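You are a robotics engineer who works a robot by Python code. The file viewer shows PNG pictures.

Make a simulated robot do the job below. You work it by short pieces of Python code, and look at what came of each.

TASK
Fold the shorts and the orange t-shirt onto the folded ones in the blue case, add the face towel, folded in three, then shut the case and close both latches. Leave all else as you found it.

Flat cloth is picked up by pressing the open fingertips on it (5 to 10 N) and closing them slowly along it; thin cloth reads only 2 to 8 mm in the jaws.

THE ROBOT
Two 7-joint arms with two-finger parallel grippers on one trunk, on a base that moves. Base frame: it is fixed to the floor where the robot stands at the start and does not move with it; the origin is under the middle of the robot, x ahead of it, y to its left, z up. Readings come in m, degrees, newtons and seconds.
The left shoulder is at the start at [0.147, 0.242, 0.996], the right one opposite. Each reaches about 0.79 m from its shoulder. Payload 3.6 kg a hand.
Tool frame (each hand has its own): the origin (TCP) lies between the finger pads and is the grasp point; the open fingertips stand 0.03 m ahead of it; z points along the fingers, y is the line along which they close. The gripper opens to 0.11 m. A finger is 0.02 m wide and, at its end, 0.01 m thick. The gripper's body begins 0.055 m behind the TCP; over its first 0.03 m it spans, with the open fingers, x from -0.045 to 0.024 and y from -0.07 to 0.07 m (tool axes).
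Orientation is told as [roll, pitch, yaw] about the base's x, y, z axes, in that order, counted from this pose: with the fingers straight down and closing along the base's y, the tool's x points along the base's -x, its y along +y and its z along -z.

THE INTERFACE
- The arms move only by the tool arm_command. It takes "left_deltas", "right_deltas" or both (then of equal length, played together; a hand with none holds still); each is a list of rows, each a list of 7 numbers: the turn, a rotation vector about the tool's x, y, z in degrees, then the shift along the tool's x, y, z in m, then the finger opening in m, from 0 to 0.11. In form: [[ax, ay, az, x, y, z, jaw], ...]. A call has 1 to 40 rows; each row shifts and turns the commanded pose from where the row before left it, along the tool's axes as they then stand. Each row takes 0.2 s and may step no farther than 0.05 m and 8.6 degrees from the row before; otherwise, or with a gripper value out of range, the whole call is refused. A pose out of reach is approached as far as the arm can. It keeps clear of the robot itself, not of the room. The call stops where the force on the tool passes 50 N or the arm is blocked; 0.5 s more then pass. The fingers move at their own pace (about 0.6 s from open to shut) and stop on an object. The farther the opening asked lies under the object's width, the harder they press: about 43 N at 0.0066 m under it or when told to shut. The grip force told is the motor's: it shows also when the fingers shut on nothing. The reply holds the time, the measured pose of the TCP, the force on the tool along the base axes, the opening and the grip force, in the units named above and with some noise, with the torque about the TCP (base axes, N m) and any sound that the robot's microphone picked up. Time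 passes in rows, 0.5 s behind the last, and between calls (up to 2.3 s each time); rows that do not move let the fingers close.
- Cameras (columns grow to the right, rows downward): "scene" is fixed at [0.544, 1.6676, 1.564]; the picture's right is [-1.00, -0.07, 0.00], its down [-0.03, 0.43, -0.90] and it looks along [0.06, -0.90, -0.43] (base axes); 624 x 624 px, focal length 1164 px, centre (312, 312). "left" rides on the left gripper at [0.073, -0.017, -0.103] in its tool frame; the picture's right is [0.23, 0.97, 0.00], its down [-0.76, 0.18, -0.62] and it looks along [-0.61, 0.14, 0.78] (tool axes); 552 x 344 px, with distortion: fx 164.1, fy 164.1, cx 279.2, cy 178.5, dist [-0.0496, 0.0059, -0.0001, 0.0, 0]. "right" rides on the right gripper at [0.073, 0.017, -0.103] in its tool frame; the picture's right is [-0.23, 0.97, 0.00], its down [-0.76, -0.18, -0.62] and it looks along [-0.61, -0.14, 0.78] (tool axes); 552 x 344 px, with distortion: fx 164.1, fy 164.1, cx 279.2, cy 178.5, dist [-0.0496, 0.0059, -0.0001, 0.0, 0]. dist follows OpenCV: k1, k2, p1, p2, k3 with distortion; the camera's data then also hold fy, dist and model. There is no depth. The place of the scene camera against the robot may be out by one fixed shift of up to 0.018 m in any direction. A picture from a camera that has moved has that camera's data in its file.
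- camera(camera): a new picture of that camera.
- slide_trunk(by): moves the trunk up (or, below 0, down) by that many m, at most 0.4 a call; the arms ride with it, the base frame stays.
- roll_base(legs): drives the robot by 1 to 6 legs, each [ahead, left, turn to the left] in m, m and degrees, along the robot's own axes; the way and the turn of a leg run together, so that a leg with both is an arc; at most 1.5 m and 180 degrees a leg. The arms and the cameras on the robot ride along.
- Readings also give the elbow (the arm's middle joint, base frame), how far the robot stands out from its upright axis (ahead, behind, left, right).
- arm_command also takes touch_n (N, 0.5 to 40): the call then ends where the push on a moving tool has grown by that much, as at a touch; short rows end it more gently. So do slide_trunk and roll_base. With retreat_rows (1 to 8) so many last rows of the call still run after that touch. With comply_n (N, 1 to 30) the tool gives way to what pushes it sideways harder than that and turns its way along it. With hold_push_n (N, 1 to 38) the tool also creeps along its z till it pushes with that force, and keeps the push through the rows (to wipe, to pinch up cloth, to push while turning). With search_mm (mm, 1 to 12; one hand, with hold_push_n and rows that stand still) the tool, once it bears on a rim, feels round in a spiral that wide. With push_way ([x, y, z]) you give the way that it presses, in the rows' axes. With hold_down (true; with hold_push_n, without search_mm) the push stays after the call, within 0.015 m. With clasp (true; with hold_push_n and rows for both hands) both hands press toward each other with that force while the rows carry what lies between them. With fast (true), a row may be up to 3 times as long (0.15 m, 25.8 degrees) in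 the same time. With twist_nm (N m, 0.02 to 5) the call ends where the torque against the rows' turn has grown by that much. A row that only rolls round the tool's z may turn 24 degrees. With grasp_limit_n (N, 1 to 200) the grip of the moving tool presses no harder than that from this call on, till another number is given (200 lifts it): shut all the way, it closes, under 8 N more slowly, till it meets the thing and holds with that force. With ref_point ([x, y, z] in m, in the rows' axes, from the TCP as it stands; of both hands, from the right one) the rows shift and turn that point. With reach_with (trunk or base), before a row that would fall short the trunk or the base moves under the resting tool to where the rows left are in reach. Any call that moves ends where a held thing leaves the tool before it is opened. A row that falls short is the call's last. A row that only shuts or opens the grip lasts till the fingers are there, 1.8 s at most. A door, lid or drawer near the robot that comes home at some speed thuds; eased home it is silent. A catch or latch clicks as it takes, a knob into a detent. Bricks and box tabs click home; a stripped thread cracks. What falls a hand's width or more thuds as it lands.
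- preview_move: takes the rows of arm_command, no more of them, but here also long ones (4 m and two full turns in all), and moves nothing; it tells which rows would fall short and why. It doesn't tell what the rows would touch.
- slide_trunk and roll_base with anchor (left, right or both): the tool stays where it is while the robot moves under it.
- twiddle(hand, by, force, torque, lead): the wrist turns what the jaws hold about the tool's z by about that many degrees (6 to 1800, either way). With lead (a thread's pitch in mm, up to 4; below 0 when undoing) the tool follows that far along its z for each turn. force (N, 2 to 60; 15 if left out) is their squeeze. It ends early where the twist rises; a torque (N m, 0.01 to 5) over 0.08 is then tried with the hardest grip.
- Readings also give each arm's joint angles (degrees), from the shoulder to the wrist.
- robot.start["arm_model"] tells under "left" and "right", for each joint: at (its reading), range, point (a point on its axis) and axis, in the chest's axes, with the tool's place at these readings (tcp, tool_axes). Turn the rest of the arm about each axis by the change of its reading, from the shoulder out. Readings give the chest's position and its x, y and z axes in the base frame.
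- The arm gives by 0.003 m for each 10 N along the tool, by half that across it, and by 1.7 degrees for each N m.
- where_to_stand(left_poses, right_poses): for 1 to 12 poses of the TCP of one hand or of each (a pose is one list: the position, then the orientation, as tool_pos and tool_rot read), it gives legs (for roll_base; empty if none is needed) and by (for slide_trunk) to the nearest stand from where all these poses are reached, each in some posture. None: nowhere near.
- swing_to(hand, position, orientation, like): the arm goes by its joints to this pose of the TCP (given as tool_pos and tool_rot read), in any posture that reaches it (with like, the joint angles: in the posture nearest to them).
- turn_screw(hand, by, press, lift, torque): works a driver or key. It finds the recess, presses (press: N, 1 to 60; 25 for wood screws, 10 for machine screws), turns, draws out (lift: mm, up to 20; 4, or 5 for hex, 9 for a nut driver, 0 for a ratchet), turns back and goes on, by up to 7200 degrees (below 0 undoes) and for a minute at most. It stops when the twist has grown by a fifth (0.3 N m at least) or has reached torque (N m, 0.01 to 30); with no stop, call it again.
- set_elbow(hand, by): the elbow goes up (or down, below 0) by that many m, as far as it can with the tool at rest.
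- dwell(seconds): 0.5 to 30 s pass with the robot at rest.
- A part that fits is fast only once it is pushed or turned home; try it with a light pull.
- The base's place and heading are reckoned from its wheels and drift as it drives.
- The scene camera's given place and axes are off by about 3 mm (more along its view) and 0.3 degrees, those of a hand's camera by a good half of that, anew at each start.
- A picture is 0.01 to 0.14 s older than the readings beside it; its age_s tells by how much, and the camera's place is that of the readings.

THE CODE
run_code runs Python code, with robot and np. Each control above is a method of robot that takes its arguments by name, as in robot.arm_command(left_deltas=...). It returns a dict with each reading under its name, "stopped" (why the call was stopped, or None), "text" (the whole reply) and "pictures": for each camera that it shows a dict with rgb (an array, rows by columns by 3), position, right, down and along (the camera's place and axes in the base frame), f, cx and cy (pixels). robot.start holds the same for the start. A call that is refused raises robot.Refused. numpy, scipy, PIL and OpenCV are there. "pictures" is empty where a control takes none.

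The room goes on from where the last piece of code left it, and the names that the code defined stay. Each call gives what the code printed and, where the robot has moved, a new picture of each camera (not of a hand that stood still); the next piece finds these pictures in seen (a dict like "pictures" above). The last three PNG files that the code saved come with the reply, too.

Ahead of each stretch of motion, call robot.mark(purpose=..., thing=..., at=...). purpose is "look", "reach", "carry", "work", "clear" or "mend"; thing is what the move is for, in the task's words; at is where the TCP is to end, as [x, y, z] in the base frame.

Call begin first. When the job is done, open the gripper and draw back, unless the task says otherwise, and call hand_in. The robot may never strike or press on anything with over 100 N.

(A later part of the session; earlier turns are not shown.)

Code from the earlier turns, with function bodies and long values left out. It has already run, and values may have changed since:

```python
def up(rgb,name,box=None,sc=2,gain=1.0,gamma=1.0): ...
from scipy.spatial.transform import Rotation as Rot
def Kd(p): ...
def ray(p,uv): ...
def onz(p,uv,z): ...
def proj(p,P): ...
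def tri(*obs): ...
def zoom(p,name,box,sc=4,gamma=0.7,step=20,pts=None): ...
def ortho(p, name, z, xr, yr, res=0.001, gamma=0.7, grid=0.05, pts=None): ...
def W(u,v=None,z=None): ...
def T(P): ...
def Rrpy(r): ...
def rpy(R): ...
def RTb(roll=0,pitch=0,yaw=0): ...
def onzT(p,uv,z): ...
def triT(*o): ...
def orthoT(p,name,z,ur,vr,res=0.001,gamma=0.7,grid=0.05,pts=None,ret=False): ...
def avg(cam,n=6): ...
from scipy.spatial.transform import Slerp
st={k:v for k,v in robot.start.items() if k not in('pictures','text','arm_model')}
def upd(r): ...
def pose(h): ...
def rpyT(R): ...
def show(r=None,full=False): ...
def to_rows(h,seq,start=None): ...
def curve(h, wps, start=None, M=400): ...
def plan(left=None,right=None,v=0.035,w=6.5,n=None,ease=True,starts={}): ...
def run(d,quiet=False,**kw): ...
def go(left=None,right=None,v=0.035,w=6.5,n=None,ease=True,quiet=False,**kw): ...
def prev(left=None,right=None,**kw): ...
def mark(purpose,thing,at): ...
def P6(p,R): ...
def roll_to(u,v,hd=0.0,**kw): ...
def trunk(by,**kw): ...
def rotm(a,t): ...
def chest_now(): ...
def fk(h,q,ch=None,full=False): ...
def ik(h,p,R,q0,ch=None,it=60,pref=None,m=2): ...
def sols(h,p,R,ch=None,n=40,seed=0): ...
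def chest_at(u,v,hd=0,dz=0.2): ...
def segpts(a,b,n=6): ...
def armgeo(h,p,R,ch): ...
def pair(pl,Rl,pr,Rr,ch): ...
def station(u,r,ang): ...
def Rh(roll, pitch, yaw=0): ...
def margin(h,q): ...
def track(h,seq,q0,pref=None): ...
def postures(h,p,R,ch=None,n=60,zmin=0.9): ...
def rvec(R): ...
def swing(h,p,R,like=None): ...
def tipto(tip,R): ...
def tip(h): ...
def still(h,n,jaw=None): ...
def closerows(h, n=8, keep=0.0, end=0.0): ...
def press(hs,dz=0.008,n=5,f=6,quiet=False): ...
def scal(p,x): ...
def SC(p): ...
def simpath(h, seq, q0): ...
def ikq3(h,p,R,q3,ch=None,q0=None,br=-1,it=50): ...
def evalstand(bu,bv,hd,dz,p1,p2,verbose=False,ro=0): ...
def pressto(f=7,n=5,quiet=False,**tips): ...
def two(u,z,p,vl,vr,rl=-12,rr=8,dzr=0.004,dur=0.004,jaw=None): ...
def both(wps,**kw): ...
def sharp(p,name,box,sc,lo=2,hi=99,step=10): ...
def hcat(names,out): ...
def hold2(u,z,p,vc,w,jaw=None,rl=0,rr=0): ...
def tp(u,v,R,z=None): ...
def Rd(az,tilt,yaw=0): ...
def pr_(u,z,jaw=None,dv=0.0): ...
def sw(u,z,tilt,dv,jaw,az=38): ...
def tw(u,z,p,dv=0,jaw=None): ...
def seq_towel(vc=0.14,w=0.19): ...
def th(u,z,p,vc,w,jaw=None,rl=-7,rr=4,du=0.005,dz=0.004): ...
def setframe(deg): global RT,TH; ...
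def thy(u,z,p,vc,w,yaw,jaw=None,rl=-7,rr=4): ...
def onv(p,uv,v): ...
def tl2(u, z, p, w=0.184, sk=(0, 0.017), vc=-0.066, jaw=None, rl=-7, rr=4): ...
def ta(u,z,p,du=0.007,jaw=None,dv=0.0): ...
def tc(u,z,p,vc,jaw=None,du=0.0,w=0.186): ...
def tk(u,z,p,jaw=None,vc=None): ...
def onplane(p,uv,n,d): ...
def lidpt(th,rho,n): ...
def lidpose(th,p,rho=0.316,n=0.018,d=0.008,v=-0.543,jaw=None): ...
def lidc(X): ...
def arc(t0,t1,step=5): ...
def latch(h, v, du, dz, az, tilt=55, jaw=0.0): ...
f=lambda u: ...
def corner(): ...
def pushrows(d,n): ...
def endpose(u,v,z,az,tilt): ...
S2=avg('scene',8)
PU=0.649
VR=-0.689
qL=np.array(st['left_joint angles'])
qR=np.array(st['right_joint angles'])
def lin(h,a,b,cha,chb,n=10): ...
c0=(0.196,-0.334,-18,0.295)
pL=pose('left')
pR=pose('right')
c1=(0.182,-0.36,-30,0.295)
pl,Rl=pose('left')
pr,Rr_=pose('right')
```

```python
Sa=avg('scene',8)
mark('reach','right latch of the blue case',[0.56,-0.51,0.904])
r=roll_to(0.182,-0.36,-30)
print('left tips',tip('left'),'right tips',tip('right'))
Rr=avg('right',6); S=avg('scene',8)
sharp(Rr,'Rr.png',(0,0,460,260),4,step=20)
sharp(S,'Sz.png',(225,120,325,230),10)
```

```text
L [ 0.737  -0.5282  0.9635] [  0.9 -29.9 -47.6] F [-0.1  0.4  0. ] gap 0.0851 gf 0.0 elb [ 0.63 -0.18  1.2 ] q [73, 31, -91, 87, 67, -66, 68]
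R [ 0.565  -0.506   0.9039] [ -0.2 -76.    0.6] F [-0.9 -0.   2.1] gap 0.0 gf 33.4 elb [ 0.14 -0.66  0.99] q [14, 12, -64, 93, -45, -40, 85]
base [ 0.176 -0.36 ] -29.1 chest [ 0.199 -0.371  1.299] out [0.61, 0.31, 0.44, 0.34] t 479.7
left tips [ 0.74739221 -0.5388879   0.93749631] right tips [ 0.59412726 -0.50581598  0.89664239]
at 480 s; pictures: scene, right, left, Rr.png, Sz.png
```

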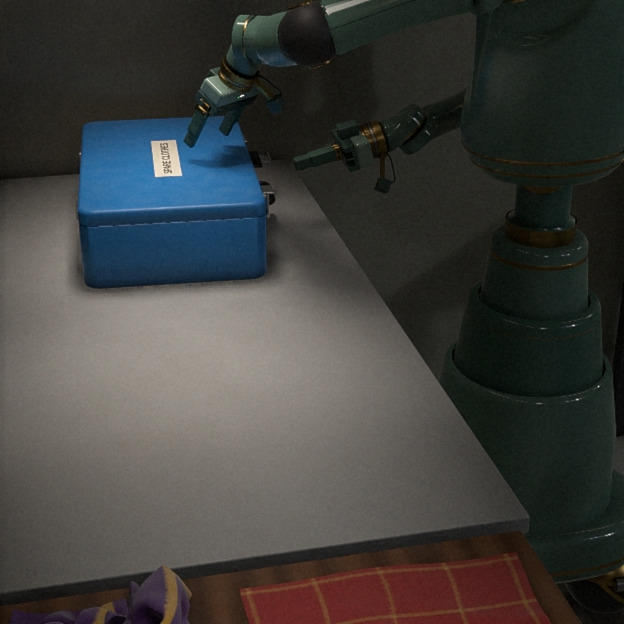

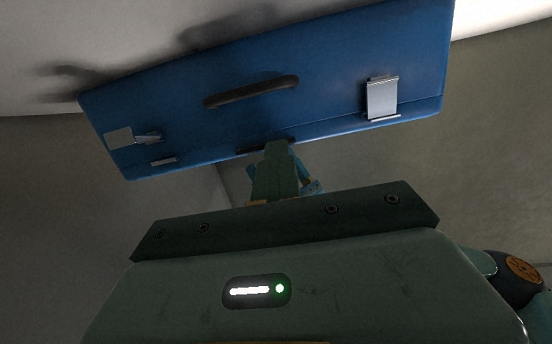

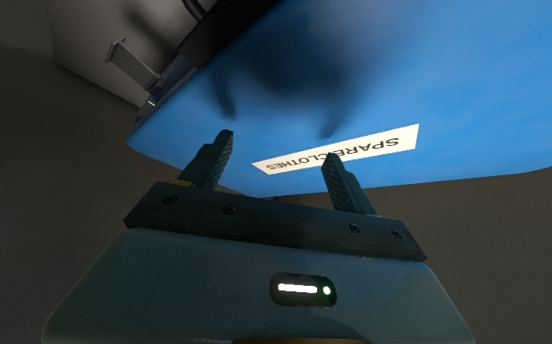

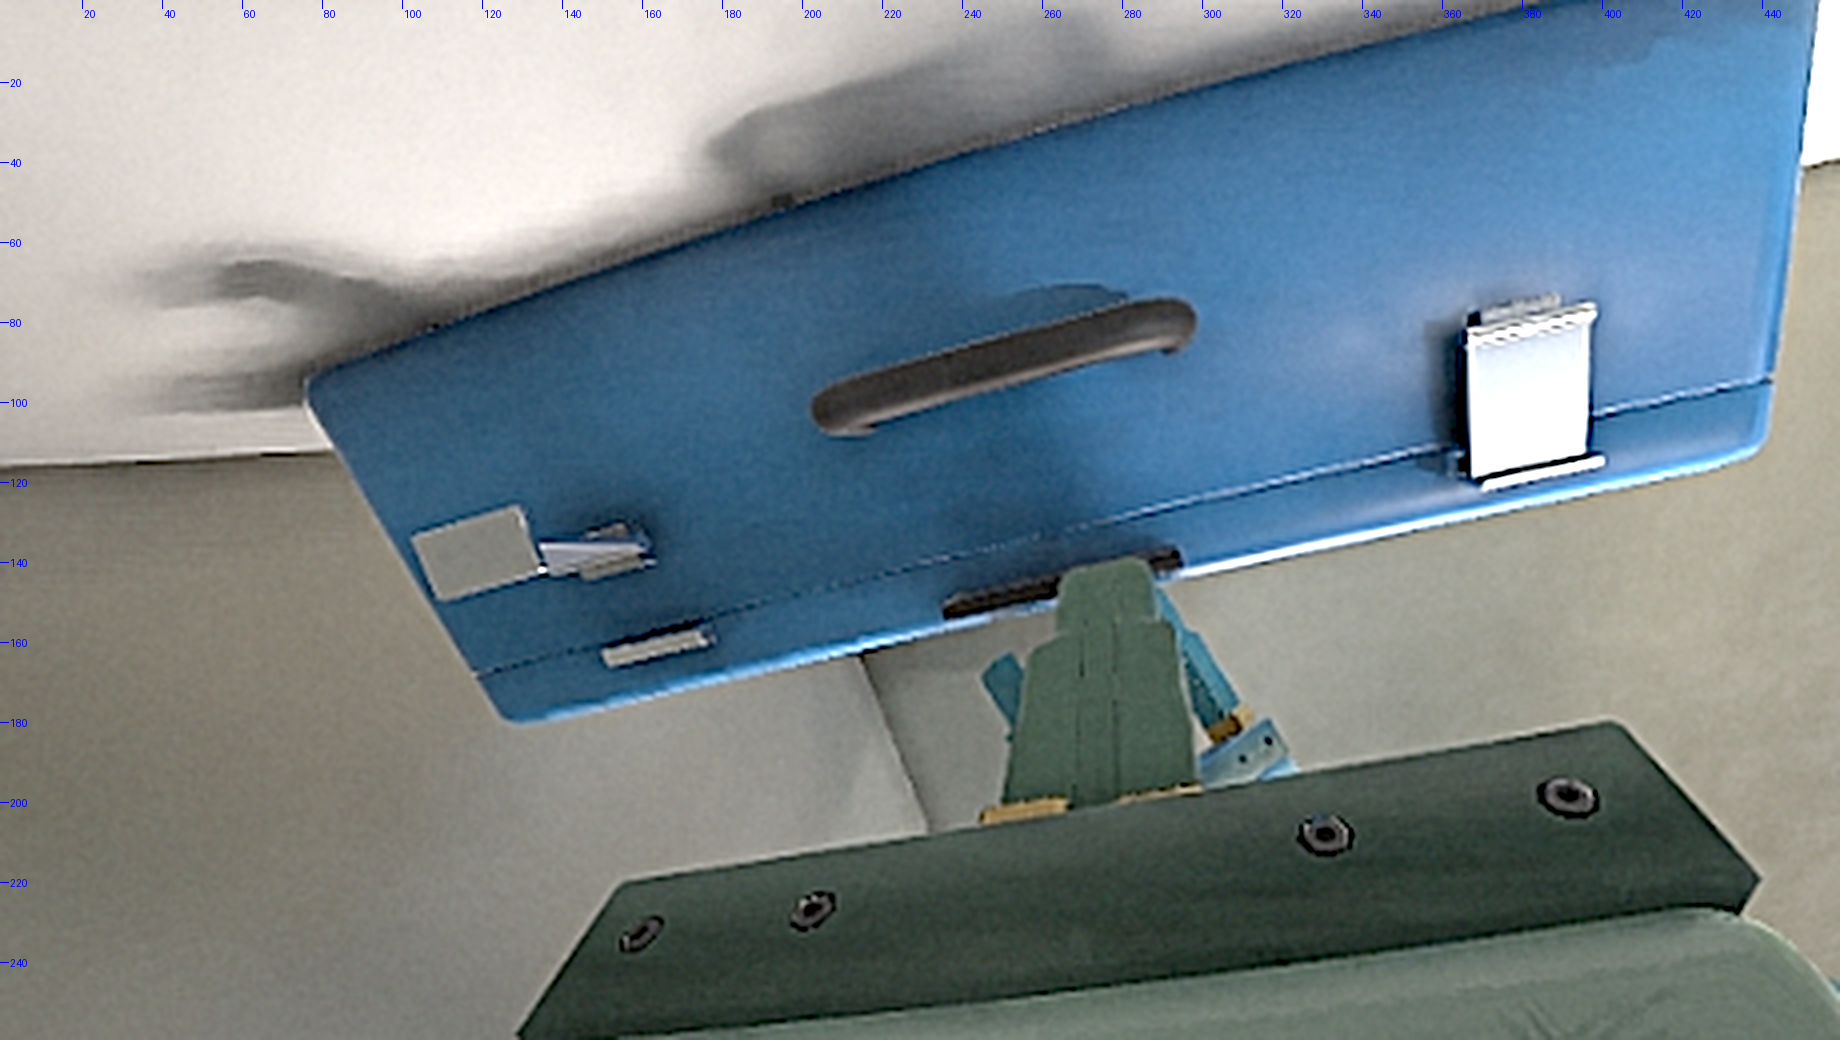

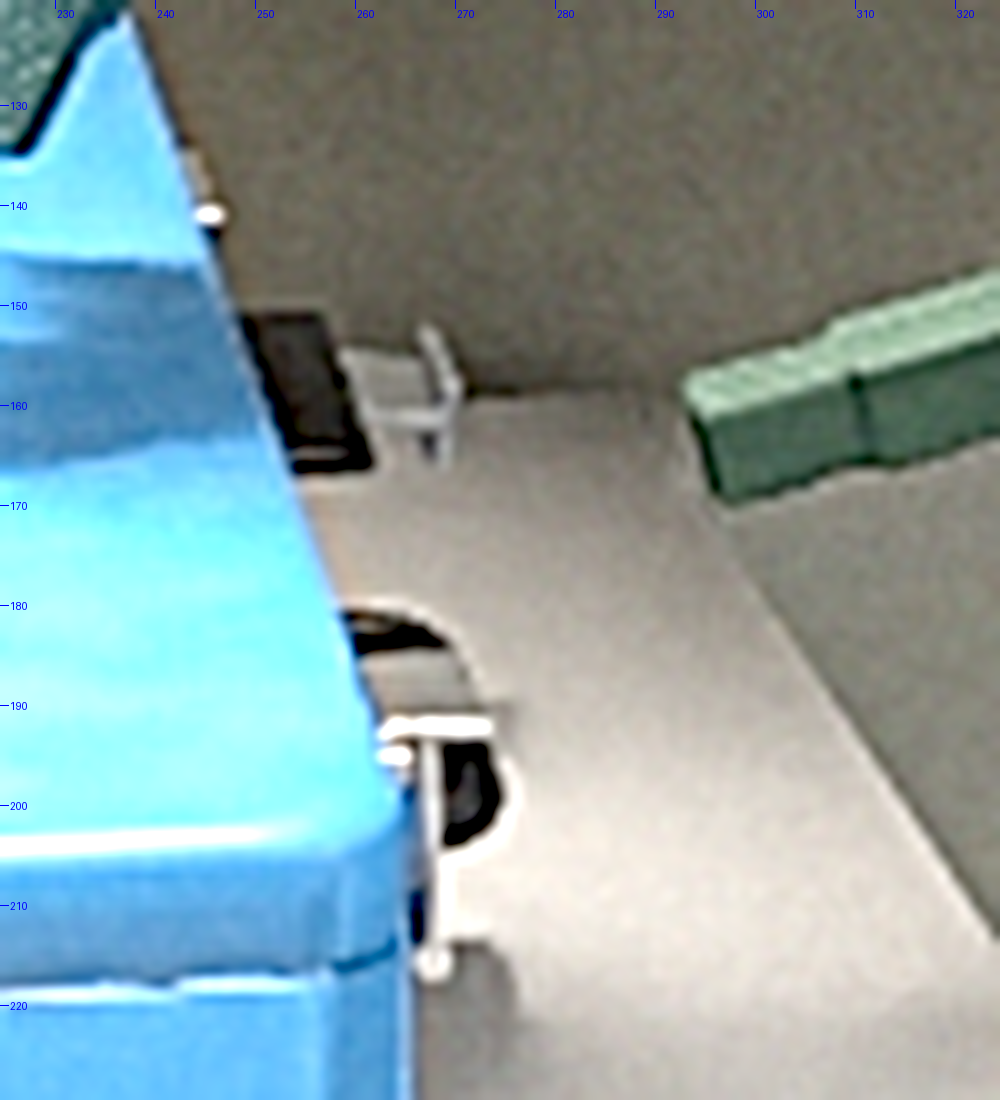

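```python
Ll=avg('left',6)
print('cam',T(Rr['position']))
for uv in [(442,94),(398,103),(360,112),(300,125),(200,149),(118,168)]: print('seam',onzT(Rr,uv,0.8875))
for uv in [(82,92),(160,62),(280,27),(380,2)]: print('bot',onzT(Rr,uv,0.779))
n=np.array([1,-0.05,0])
for d0 in(0.660,0.666):
    d=d0+0.05*0.388
    print(d0,'Lpin',onplane(Rr,(366,83),n,d),onplane(Rr,(398.5,78),n,d),'Ltab',onplane(Rr,(370,121),n,d-0.012),onplane(Rr,(400.5,114.5),n,d-0.012))
    print('   keeper',onplane(Rr,(150.5,164),n,d+0.003),onplane(Rr,(175,158.5),n,d+0.003),'Rpin',onplane(Rr,(160,137.5),n,d))
    print('   T',[onplane(Rr,uv,n,d-0.040).round(3) for uv in[(103,134),(129,126),(134,141.5),(109,149.5)]])
print('scene tip', onv(S,(297.0,170.1),-0.496), onv(S,(294.7,161.2),-0.496), 'arm',tip('right'))
print('T tri',triT([(Rr,(134,141.5)),(S,(270,157.5))]) if True else '')
print('T tri',triT([(Rr,(129,126)),(S,(268.6,166))]))
print('Lpin tri',triT([(Rr,(398.5,78)),(S,(267.8,215.8))]))
sharp(Ll,'Ll.png',(60,0,260,160),7,step=10)
```

```text
cam [ 0.44672086 -0.49037941  0.8582    ]
seam [ 0.6868 -0.2908  0.8875]
seam [ 0.6852 -0.3485  0.8875]
seam [ 0.6737 -0.4026  0.8875]
seam [ 0.6723 -0.4804  0.8875]
seam [ 0.6611 -0.6201  0.8875]
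seam [ 0.672  -0.778   0.8875]
bot [ 0.665  -0.7532  0.779 ]
bot [ 0.6638 -0.6276  0.779 ]
bot [ 0.6749 -0.4833  0.779 ]
bot [ 0.6803 -0.3734  0.779 ]
0.66 Lpin [ 0.6594 -0.4003  0.8557] [ 0.6612 -0.3633  0.8578] Ltab [ 0.6473 -0.4019  0.8963] [ 0.6491 -0.3666  0.8962]
   keeper [ 0.6478 -0.6923  0.8898] [ 0.6497 -0.6538  0.8905] Rpin [ 0.6465 -0.6578  0.8597]
   T [array([ 0.605, -0.685,  0.841]), array([ 0.607, -0.652,  0.841]), array([ 0.607, -0.656,  0.856]), array([ 0.605, -0.689,  0.857])]
0.666 Lpin [ 0.6655 -0.3977  0.8556] [ 0.6674 -0.3596  0.8578] Ltab [ 0.6534 -0.3992  0.8974] [ 0.6553 -0.3628  0.8973]
   keeper [ 0.6535 -0.698   0.8907] [ 0.6555 -0.6585  0.8914] Rpin [ 0.6523 -0.6627  0.8598]
   T [array([ 0.611, -0.692,  0.84 ]), array([ 0.612, -0.658,  0.84 ]), array([ 0.612, -0.662,  0.856]), array([ 0.611, -0.696,  0.857])]
scene tip [ 0.585 -0.496  0.889] [ 0.59  -0.496  0.906] arm [ 0.59412726 -0.50581598  0.89664239]
Traceback (most recent call last):
  File "code4", line 16, in triT
    X,e=tri(*o); return T(X).round(4),e
        ~~~^^^^
  File "code2", line 31, in tri
    o,v=ray(p,uv);M=np.eye(3)-np.outer(v,v);A+=M;b+=M@o;R.append((o,M))
        ~~~^^^^^^
  File "code2", line 10, in ray
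    K,d=Kd(p)
        ~~^^^
  File "code2", line 6, in Kd
    K=np.array([[p['f'],0,p['cx']],[0,p.get('fy',p['f']),p['cy']],[0,0,1.]])
                 ~^^^^^
TypeError: tuple indices must be integers or slices, not str
at 480 s; pictures: none, as the robot has not moved
```

```python
print('T tri',triT((Rr,(134,141.5)),(S,(270,157.5))))
print('T tri',triT((Rr,(129,126)),(S,(268.6,166))))
print('Lpin tri',triT((Rr,(398.5,78)),(S,(267.8,215.8))))
print('Ltab tri',triT((Rr,(400.5,114.5)),(S,(273.4,192))))
print('keeper tri',triT((Rr,(175.5,158.5)),(S,(246.5,141))))
sharp(Ll,'Ll.png',(60,0,260,160),7,step=10)
```

```text
T tri (array([ 0.6053, -0.6562,  0.8595]), [0.0033, 0.0033])
T tri (array([ 0.6081, -0.6549,  0.8435]), [0.0029, 0.0029])
Lpin tri (array([ 0.664 , -0.362 ,  0.8583]), [0.0007, 0.0007])
Ltab tri (array([ 0.6534, -0.3644,  0.8982]), [0.0014, 0.0014])
keeper tri (array([ 0.6505, -0.6558,  0.8948]), [0.0041, 0.0041])
at 480 s; pictures: Ll.png
```

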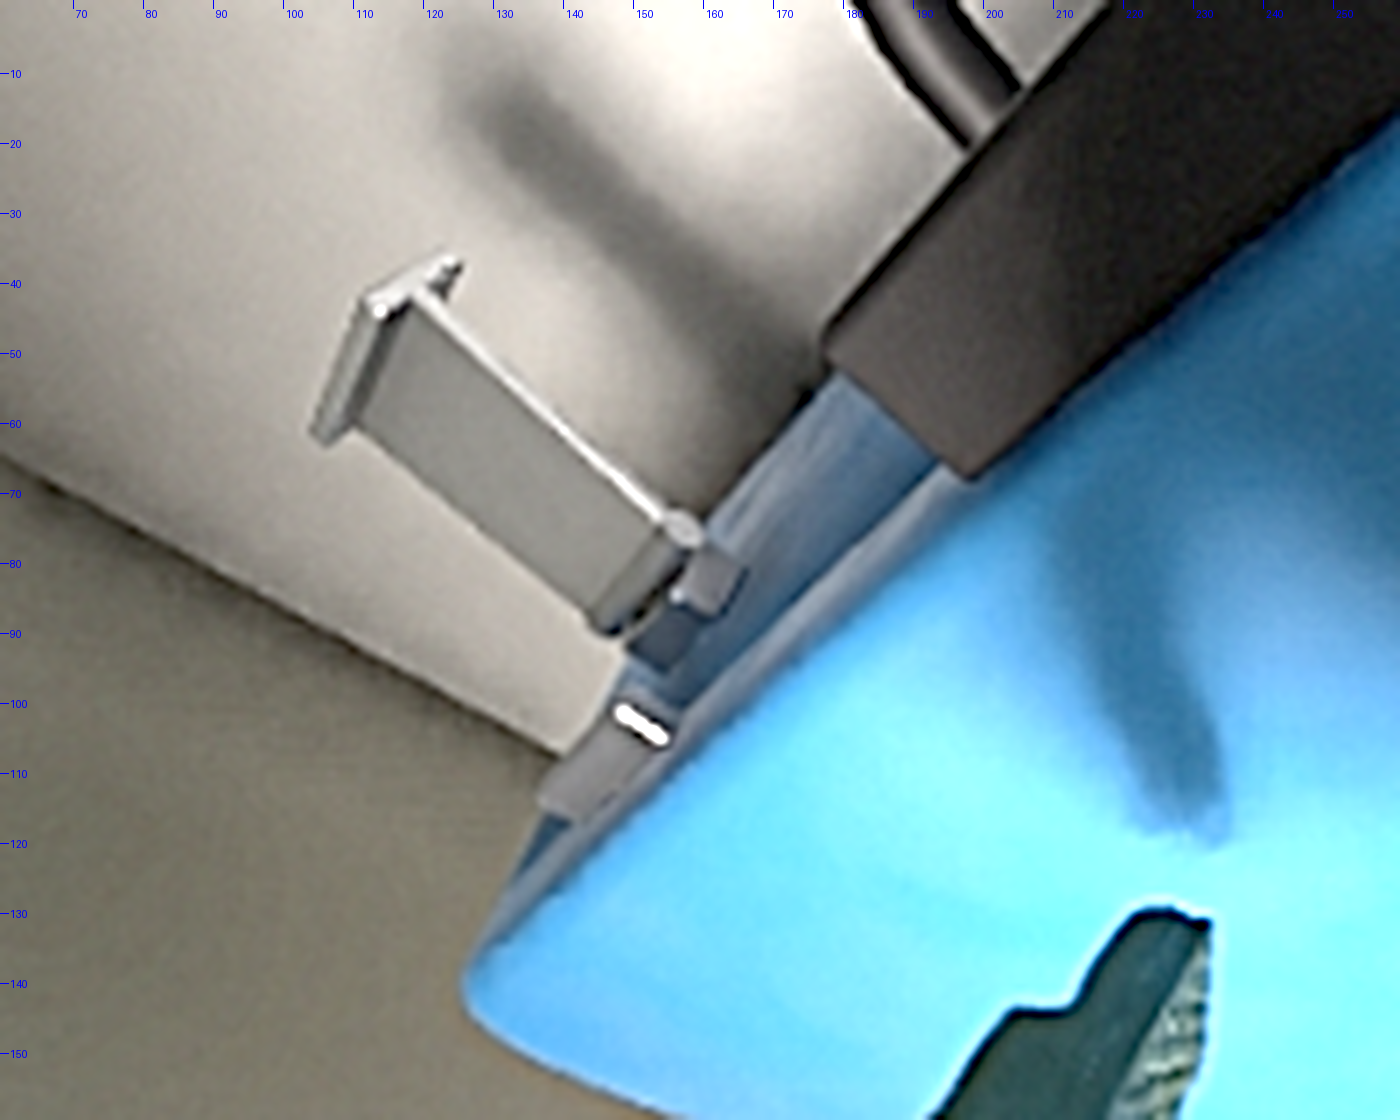

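```python
PU=0.651; VR=-0.679
R1=Rd(-49,33); R2=Rd(-50,34)
L=[(tipto([0.754,-0.61,0.936],R1),R1,0.085),(tipto([0.762,-0.670,0.923],R2),R2,0.085)]
Rm=Rd(-5,65)
Rw=[(tipto([0.583,-0.60,0.855],Rm),Rm,0.0),latch('right',VR,-0.058,-0.037,-10)]
mark('reach','right latch of the blue case',Rw[-1][0])
r=both(list(zip(L,Rw)),v=0.025,w=5)
print('left tips',tip('left'),'corner',corner())
Rr=avg('right',6); S=avg('scene',8); Ll=avg('left',6)
sharp(Rr,'Rr.png',(150,20,410,200),6,step=20)
sharp(S,'Sz.png',(225,120,325,230),10)
```

```text
10 rows: every row is in reach
  | left joints allow a turn about the tool's z of: [220.0, -130.0]
  | right joints allow a turn about the tool's z of: [120.0, -330.0]
L [ 0.7505 -0.6574  0.9477] [  0.  -33.9 -49.9] F [-0.5  0.7  0.1] gap 0.0851 gf 0.1 elb [ 0.59 -0.31  1.18] q [72, 5, -88, 50, 68, -55, 51]
R [ 0.5626 -0.6743  0.8306] [  0.5 -55.1 -10.3] F [-0.6  0.1  1.2] gap 0.0 gf 33.2 elb [ 0.15 -0.74  1.03] q [25, 24, -62, 86, -6, -43, 73]
base [ 0.176 -0.361] -29.1 chest [ 0.199 -0.371  1.299] out [0.69, 0.31, 0.31, 0.42] t 482.2
left tips [ 0.76131607 -0.67015212  0.92279963] corner [-0.0585 -0.6794 -0.0369]
at 482 s; pictures: scene, right, left, Rr.png, Sz.png
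```

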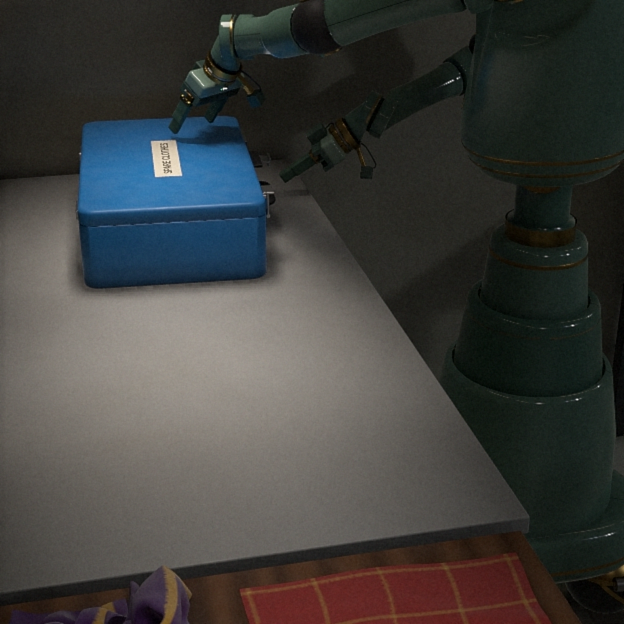

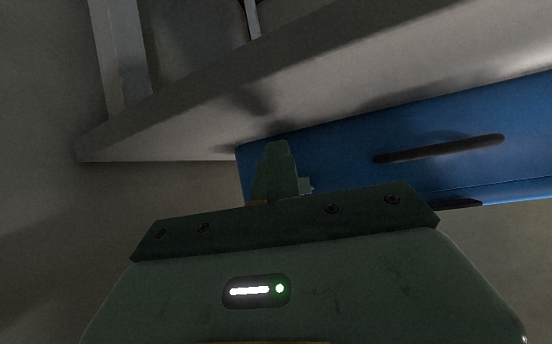

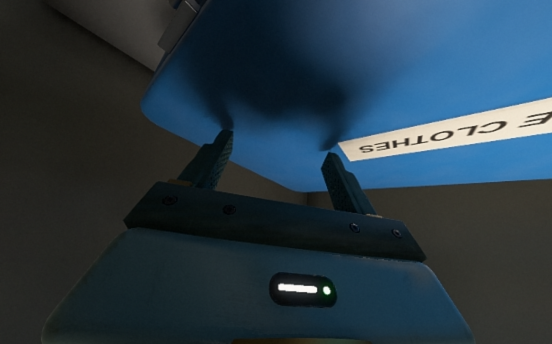

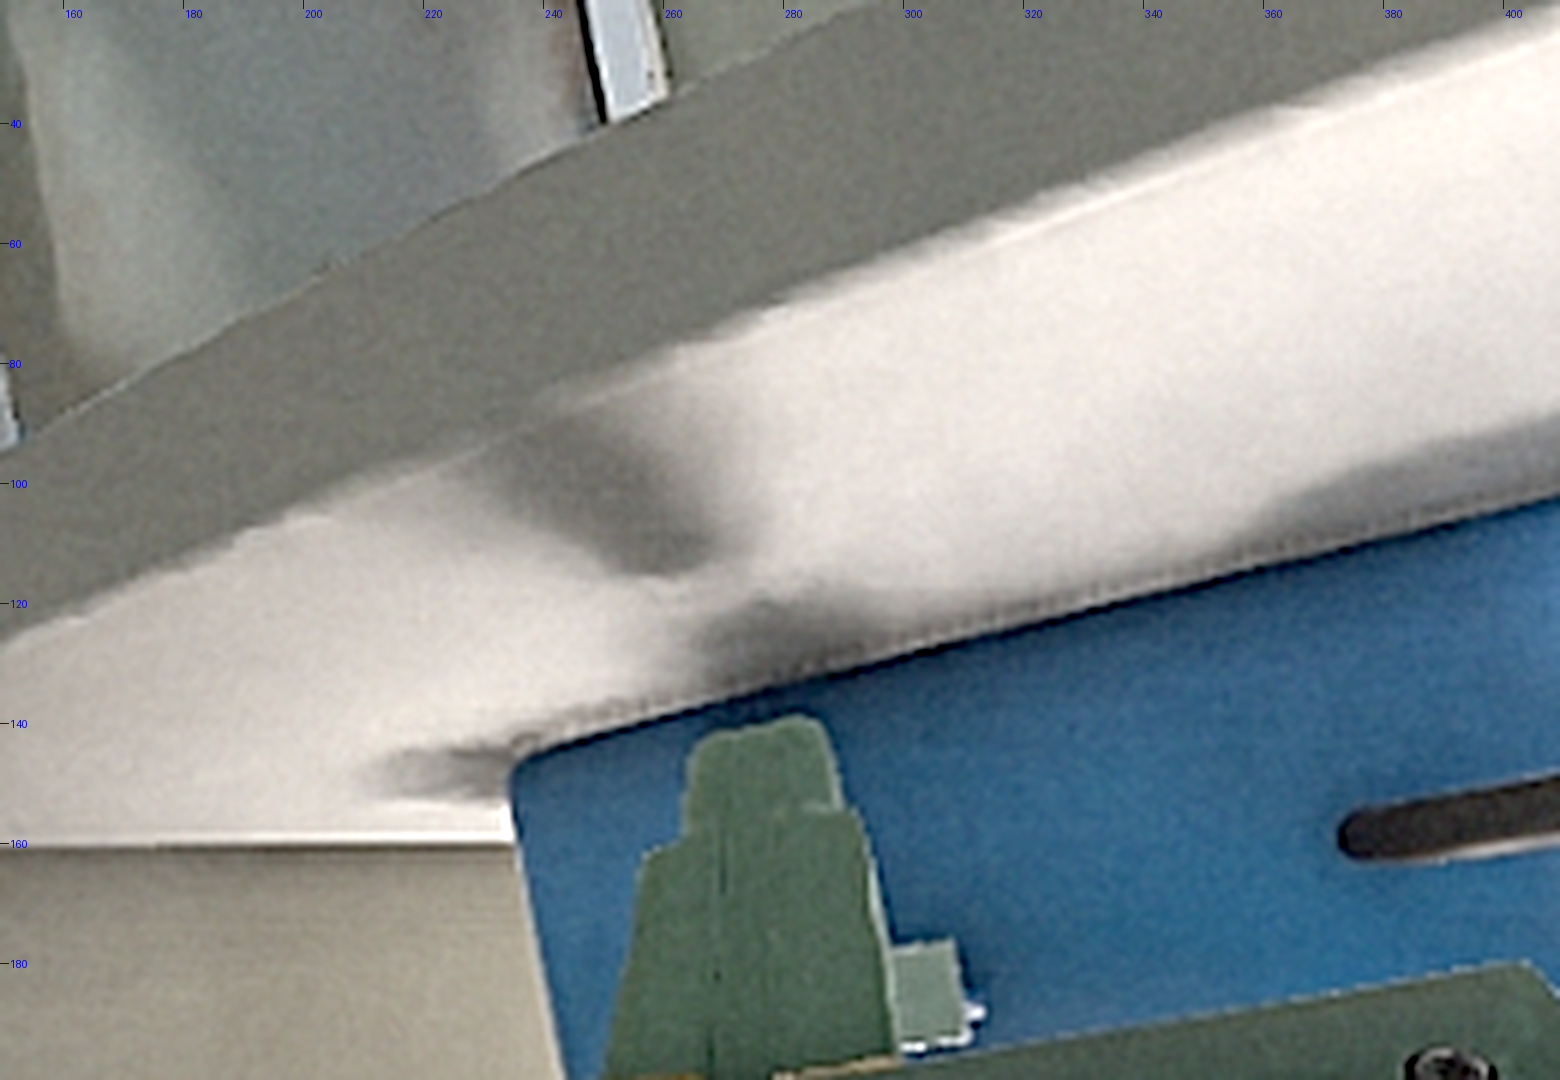

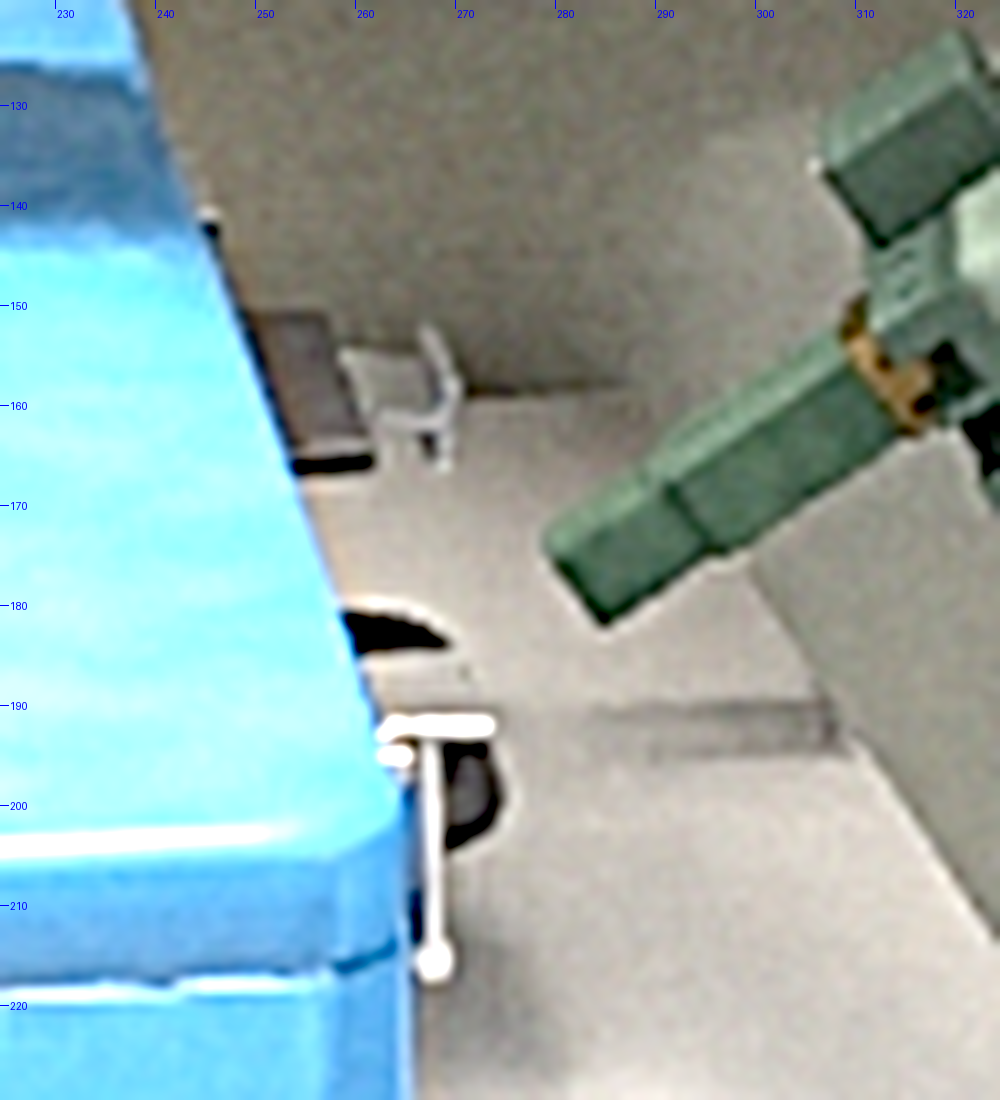

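```python
n=np.array([1,-0.05,0]); d=PU+0.05*0.679
print('T left edge',onplane(Rr,(308.3,176),n,d-0.040),onplane(Rr,(310.5,193),n,d-0.042))
p,R=pose('left'); dn=(R.T@[0,0,-1]).tolist()
mark('work','lid of the blue case',p-[0,0,0.009])
r=run({'left_deltas':[[0,0,0,*[0.005*x for x in dn],0.085]]*2+still('left',8)},hold_push_n=36,push_way=dn,hold_down=True)
print('left tips',tip('left'))
```

```text
T left edge [ 0.6119 -0.6606  0.8417] [ 0.6099 -0.6613  0.8593]
  | left joints allow a turn about the tool's z of: [220.0, -160.0]
L [ 0.7511 -0.6572  0.9378] [ -0.8 -35.1 -49.3] F [-1.6  8.1 35.3] gap 0.0844 gf 0.0 elb [ 0.58 -0.32  1.18] q [70, 4, -88, 47, 67, -51, 48]
R [ 0.5606 -0.6724  0.8323] [  0.3 -55.3 -10.2] F [-0.6 -0.1  1.1] gap 0.0 gf 33.2 elb [ 0.15 -0.74  1.03] q [25, 24, -62, 86, -6, -43, 73]
base [ 0.176 -0.361] -29.1 chest [ 0.196 -0.368  1.299] out [0.69, 0.31, 0.3, 0.42] t 484.3
left tips [ 0.76203287 -0.67055636  0.9132579 ]
at 484 s; pictures: scene, left
```

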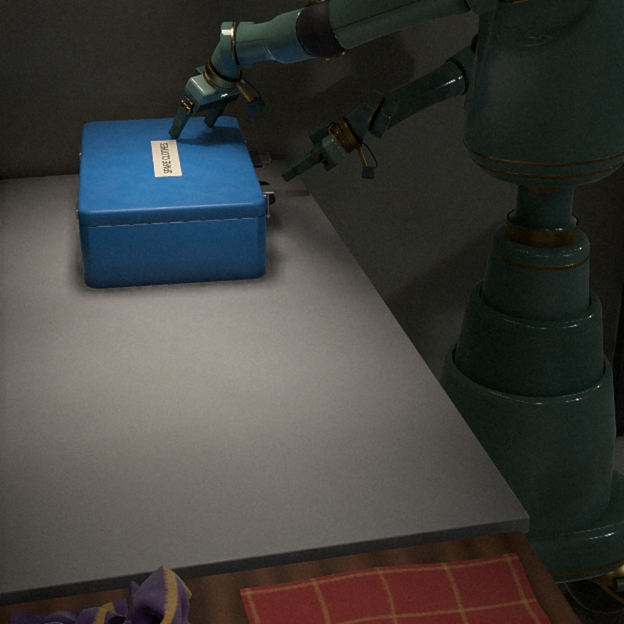

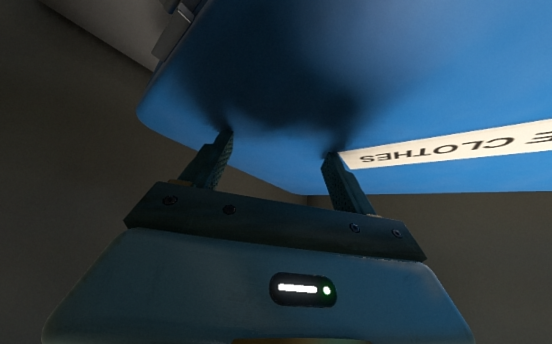

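```python
path=[(-0.04,-0.036,55,-10),(-0.031,-0.029,55,-10),(-0.031,-0.010,57,-10),(-0.029,0.008,62,-9),(-0.027,0.028,69,-8),(-0.0255,0.043,75,-7),(-0.016,0.0495,76,-7)]
wp=[latch('right',VR,du,dz,az,tilt) for du,dz,tilt,az in path]
mark('work','right latch of the blue case',wp[-1][0])
r=prev(right=wp,v=0.005,w=2,ease=False)
if 'fall short' not in r['text']:
    r=go(right=wp,v=0.005,w=2,ease=False,touch_n=12)
print('corner',corner())
Rr=avg('right',6); S=avg('scene',8); Ll=avg('left',6)
sharp(Rr,'Rr.png',(170,40,390,200),6,step=20)
sharp(S,'Sz.png',(225,110,305,190),12)
```

```text
22 rows: every row is in reach
  | right joints allow a turn about the tool's z of: [180.0, -340.0]
L [ 0.7512 -0.6573  0.9378] [ -0.8 -35.1 -49.3] F [-1.4  7.7 34.6] gap 0.0844 gf 0.0 elb [ 0.58 -0.32  1.18] q [70, 4, -88, 47, 67, -51, 48]
R [ 0.6057 -0.6772  0.9037] [ -1.  -75.7  -6.1] F [-1.  -0.1  1.9] gap 0.0 gf 33.7 elb [ 0.15 -0.72  1.02] q [21, 20, -51, 85, -39, -27, 83]
base [ 0.176 -0.361] -29.1 chest [ 0.196 -0.368  1.3  ] out [0.69, 0.31, 0.3, 0.4] t 490.0
corner [-0.0139 -0.6811  0.0475]
at 490 s; pictures: scene, right, Rr.png, Sz.png
```

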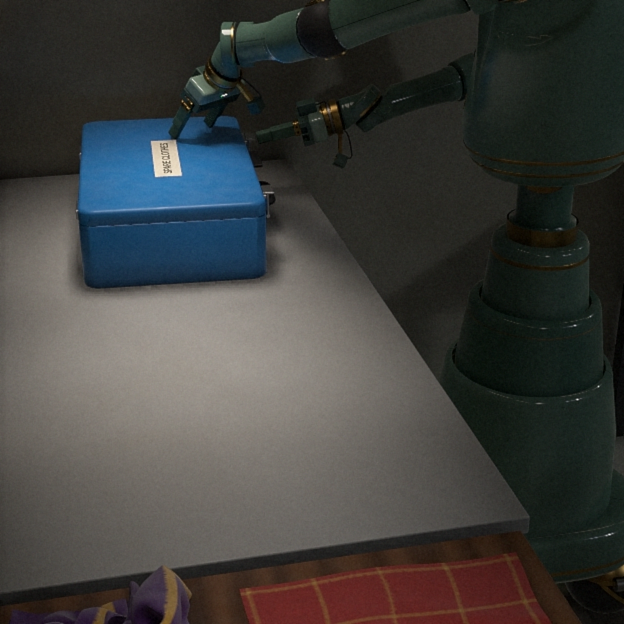

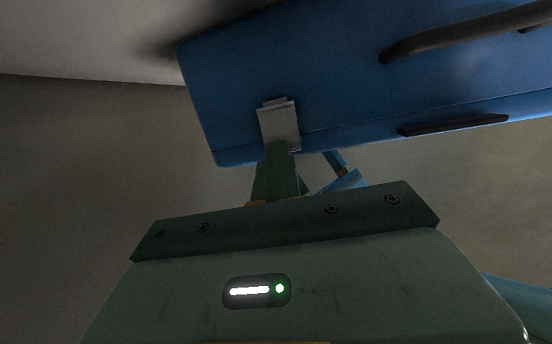

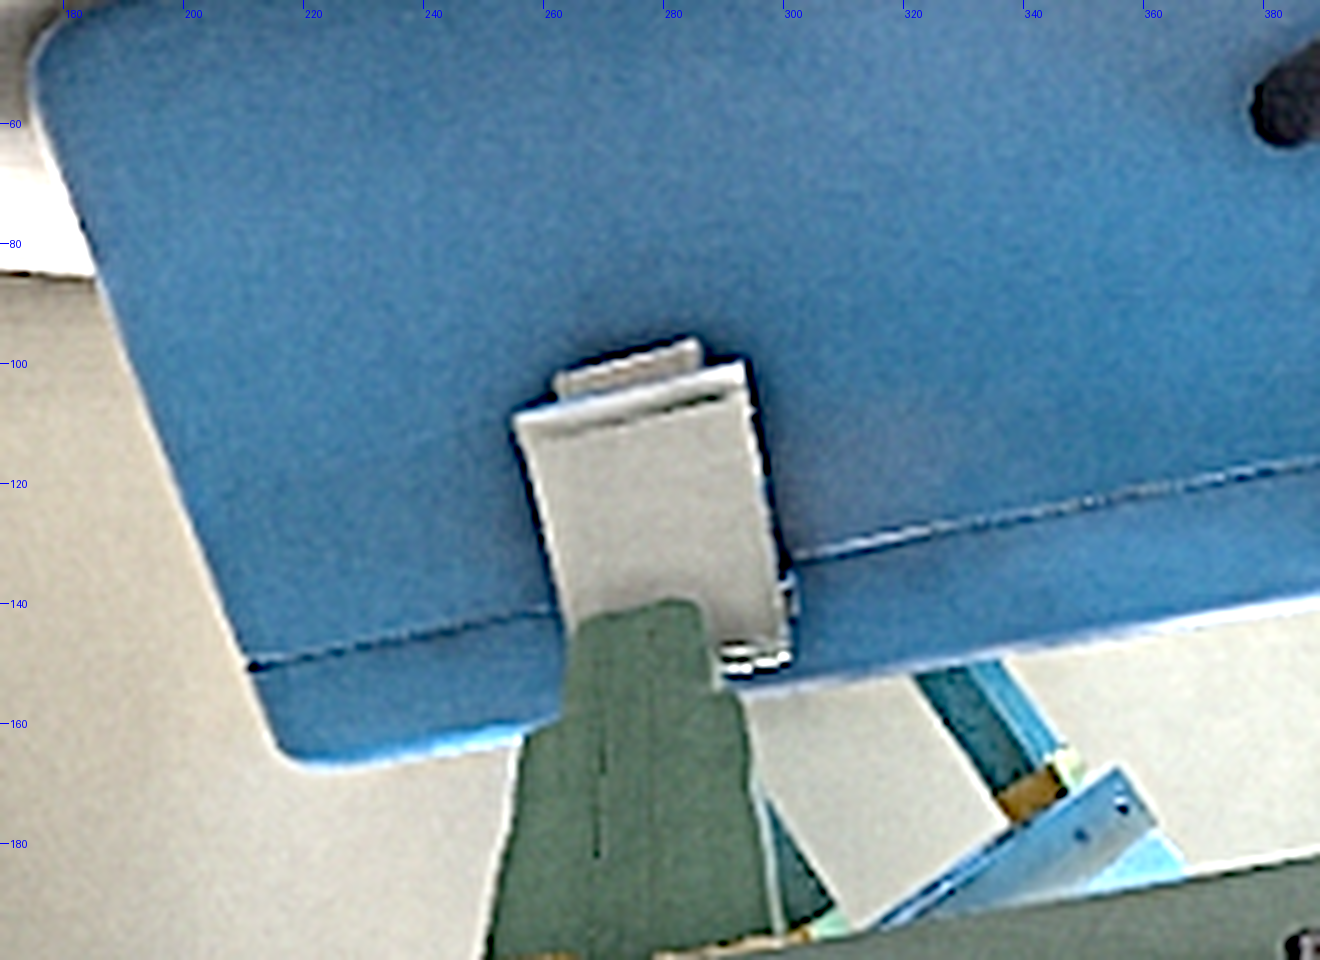

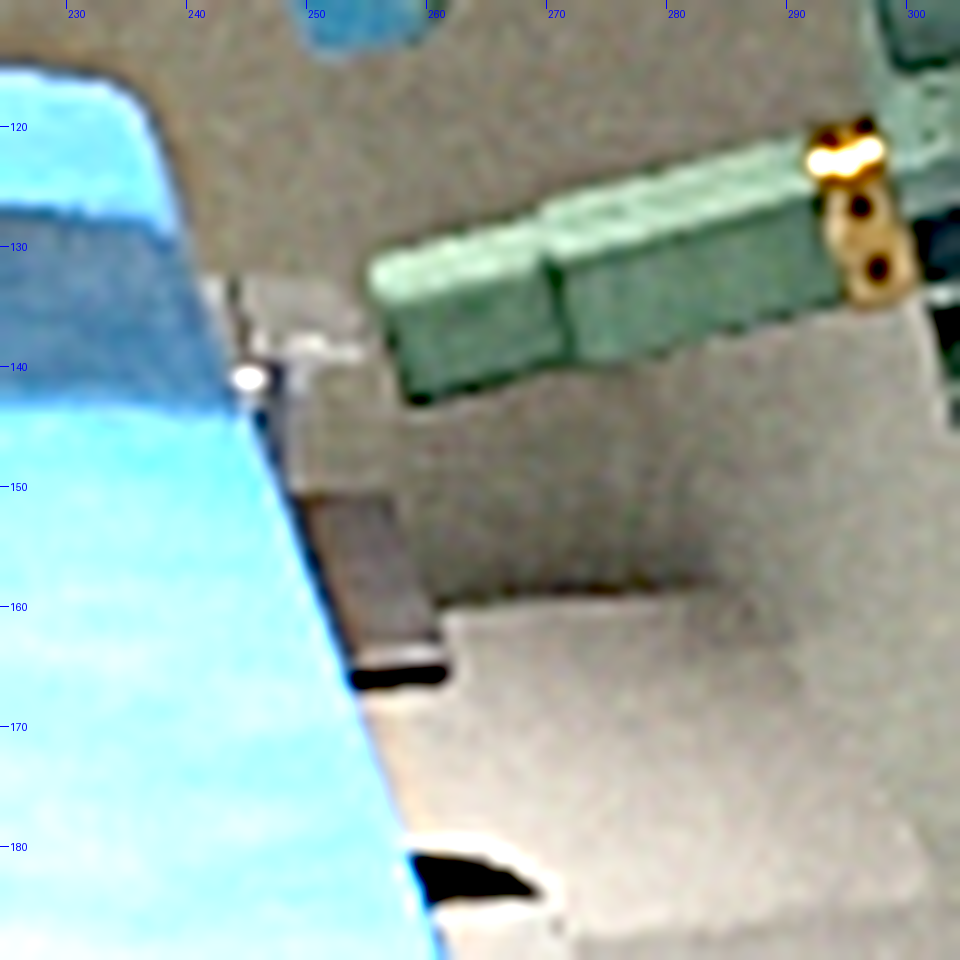

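```python
p,R=pose('right')
mark('work','right latch of the blue case',p+[0.012,-0.001,0.001])
r=run(pushrows([0.024,-0.001,0.0015],13),touch_n=28)
print('corner',corner())
Rr=avg('right',6); S=avg('scene',8)
sharp(Rr,'Rr.png',(170,40,390,200),6,step=20)
sharp(S,'Sz.png',(220,110,300,230),10)
```

```text
STOPPED: stopped in row 13 (right hand): the force on the tool changed by as much as was asked; the commanded pose now lies on the row's line, as far along as the tool got
  | right joints allow a turn about the tool's z of: [170.0, -340.0]
  | heard: click
  | stopped in row 13 (right hand): the force on the tool changed by as much as was asked; the commanded pose now lies on the row's line, as far along as the tool got
L [ 0.7563 -0.6574  0.9376] [ -0.8 -36.  -48.9] F [ 8.8  3.1 37.9] gap 0.0844 gf 0.1 elb [ 0.58 -0.32  1.17] q [70, 4, -88, 46, 66, -50, 48]
R [ 0.6191 -0.6781  0.9053] [ -1.1 -75.8  -6.2] F [-7.1 -2.2  4.6] gap 0.0 gf 33.5 elb [ 0.16 -0.71  1.02] q [23, 18, -50, 82, -39, -26, 82]
base [ 0.176 -0.36 ] -29.0 chest [ 0.196 -0.369  1.3  ] out [0.7, 0.31, 0.3, 0.39] t 493.3
corner [-6.000e-04 -6.821e-01  4.910e-02]
at 493 s; pictures: scene, right, left, Rr.png, Sz.png
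```

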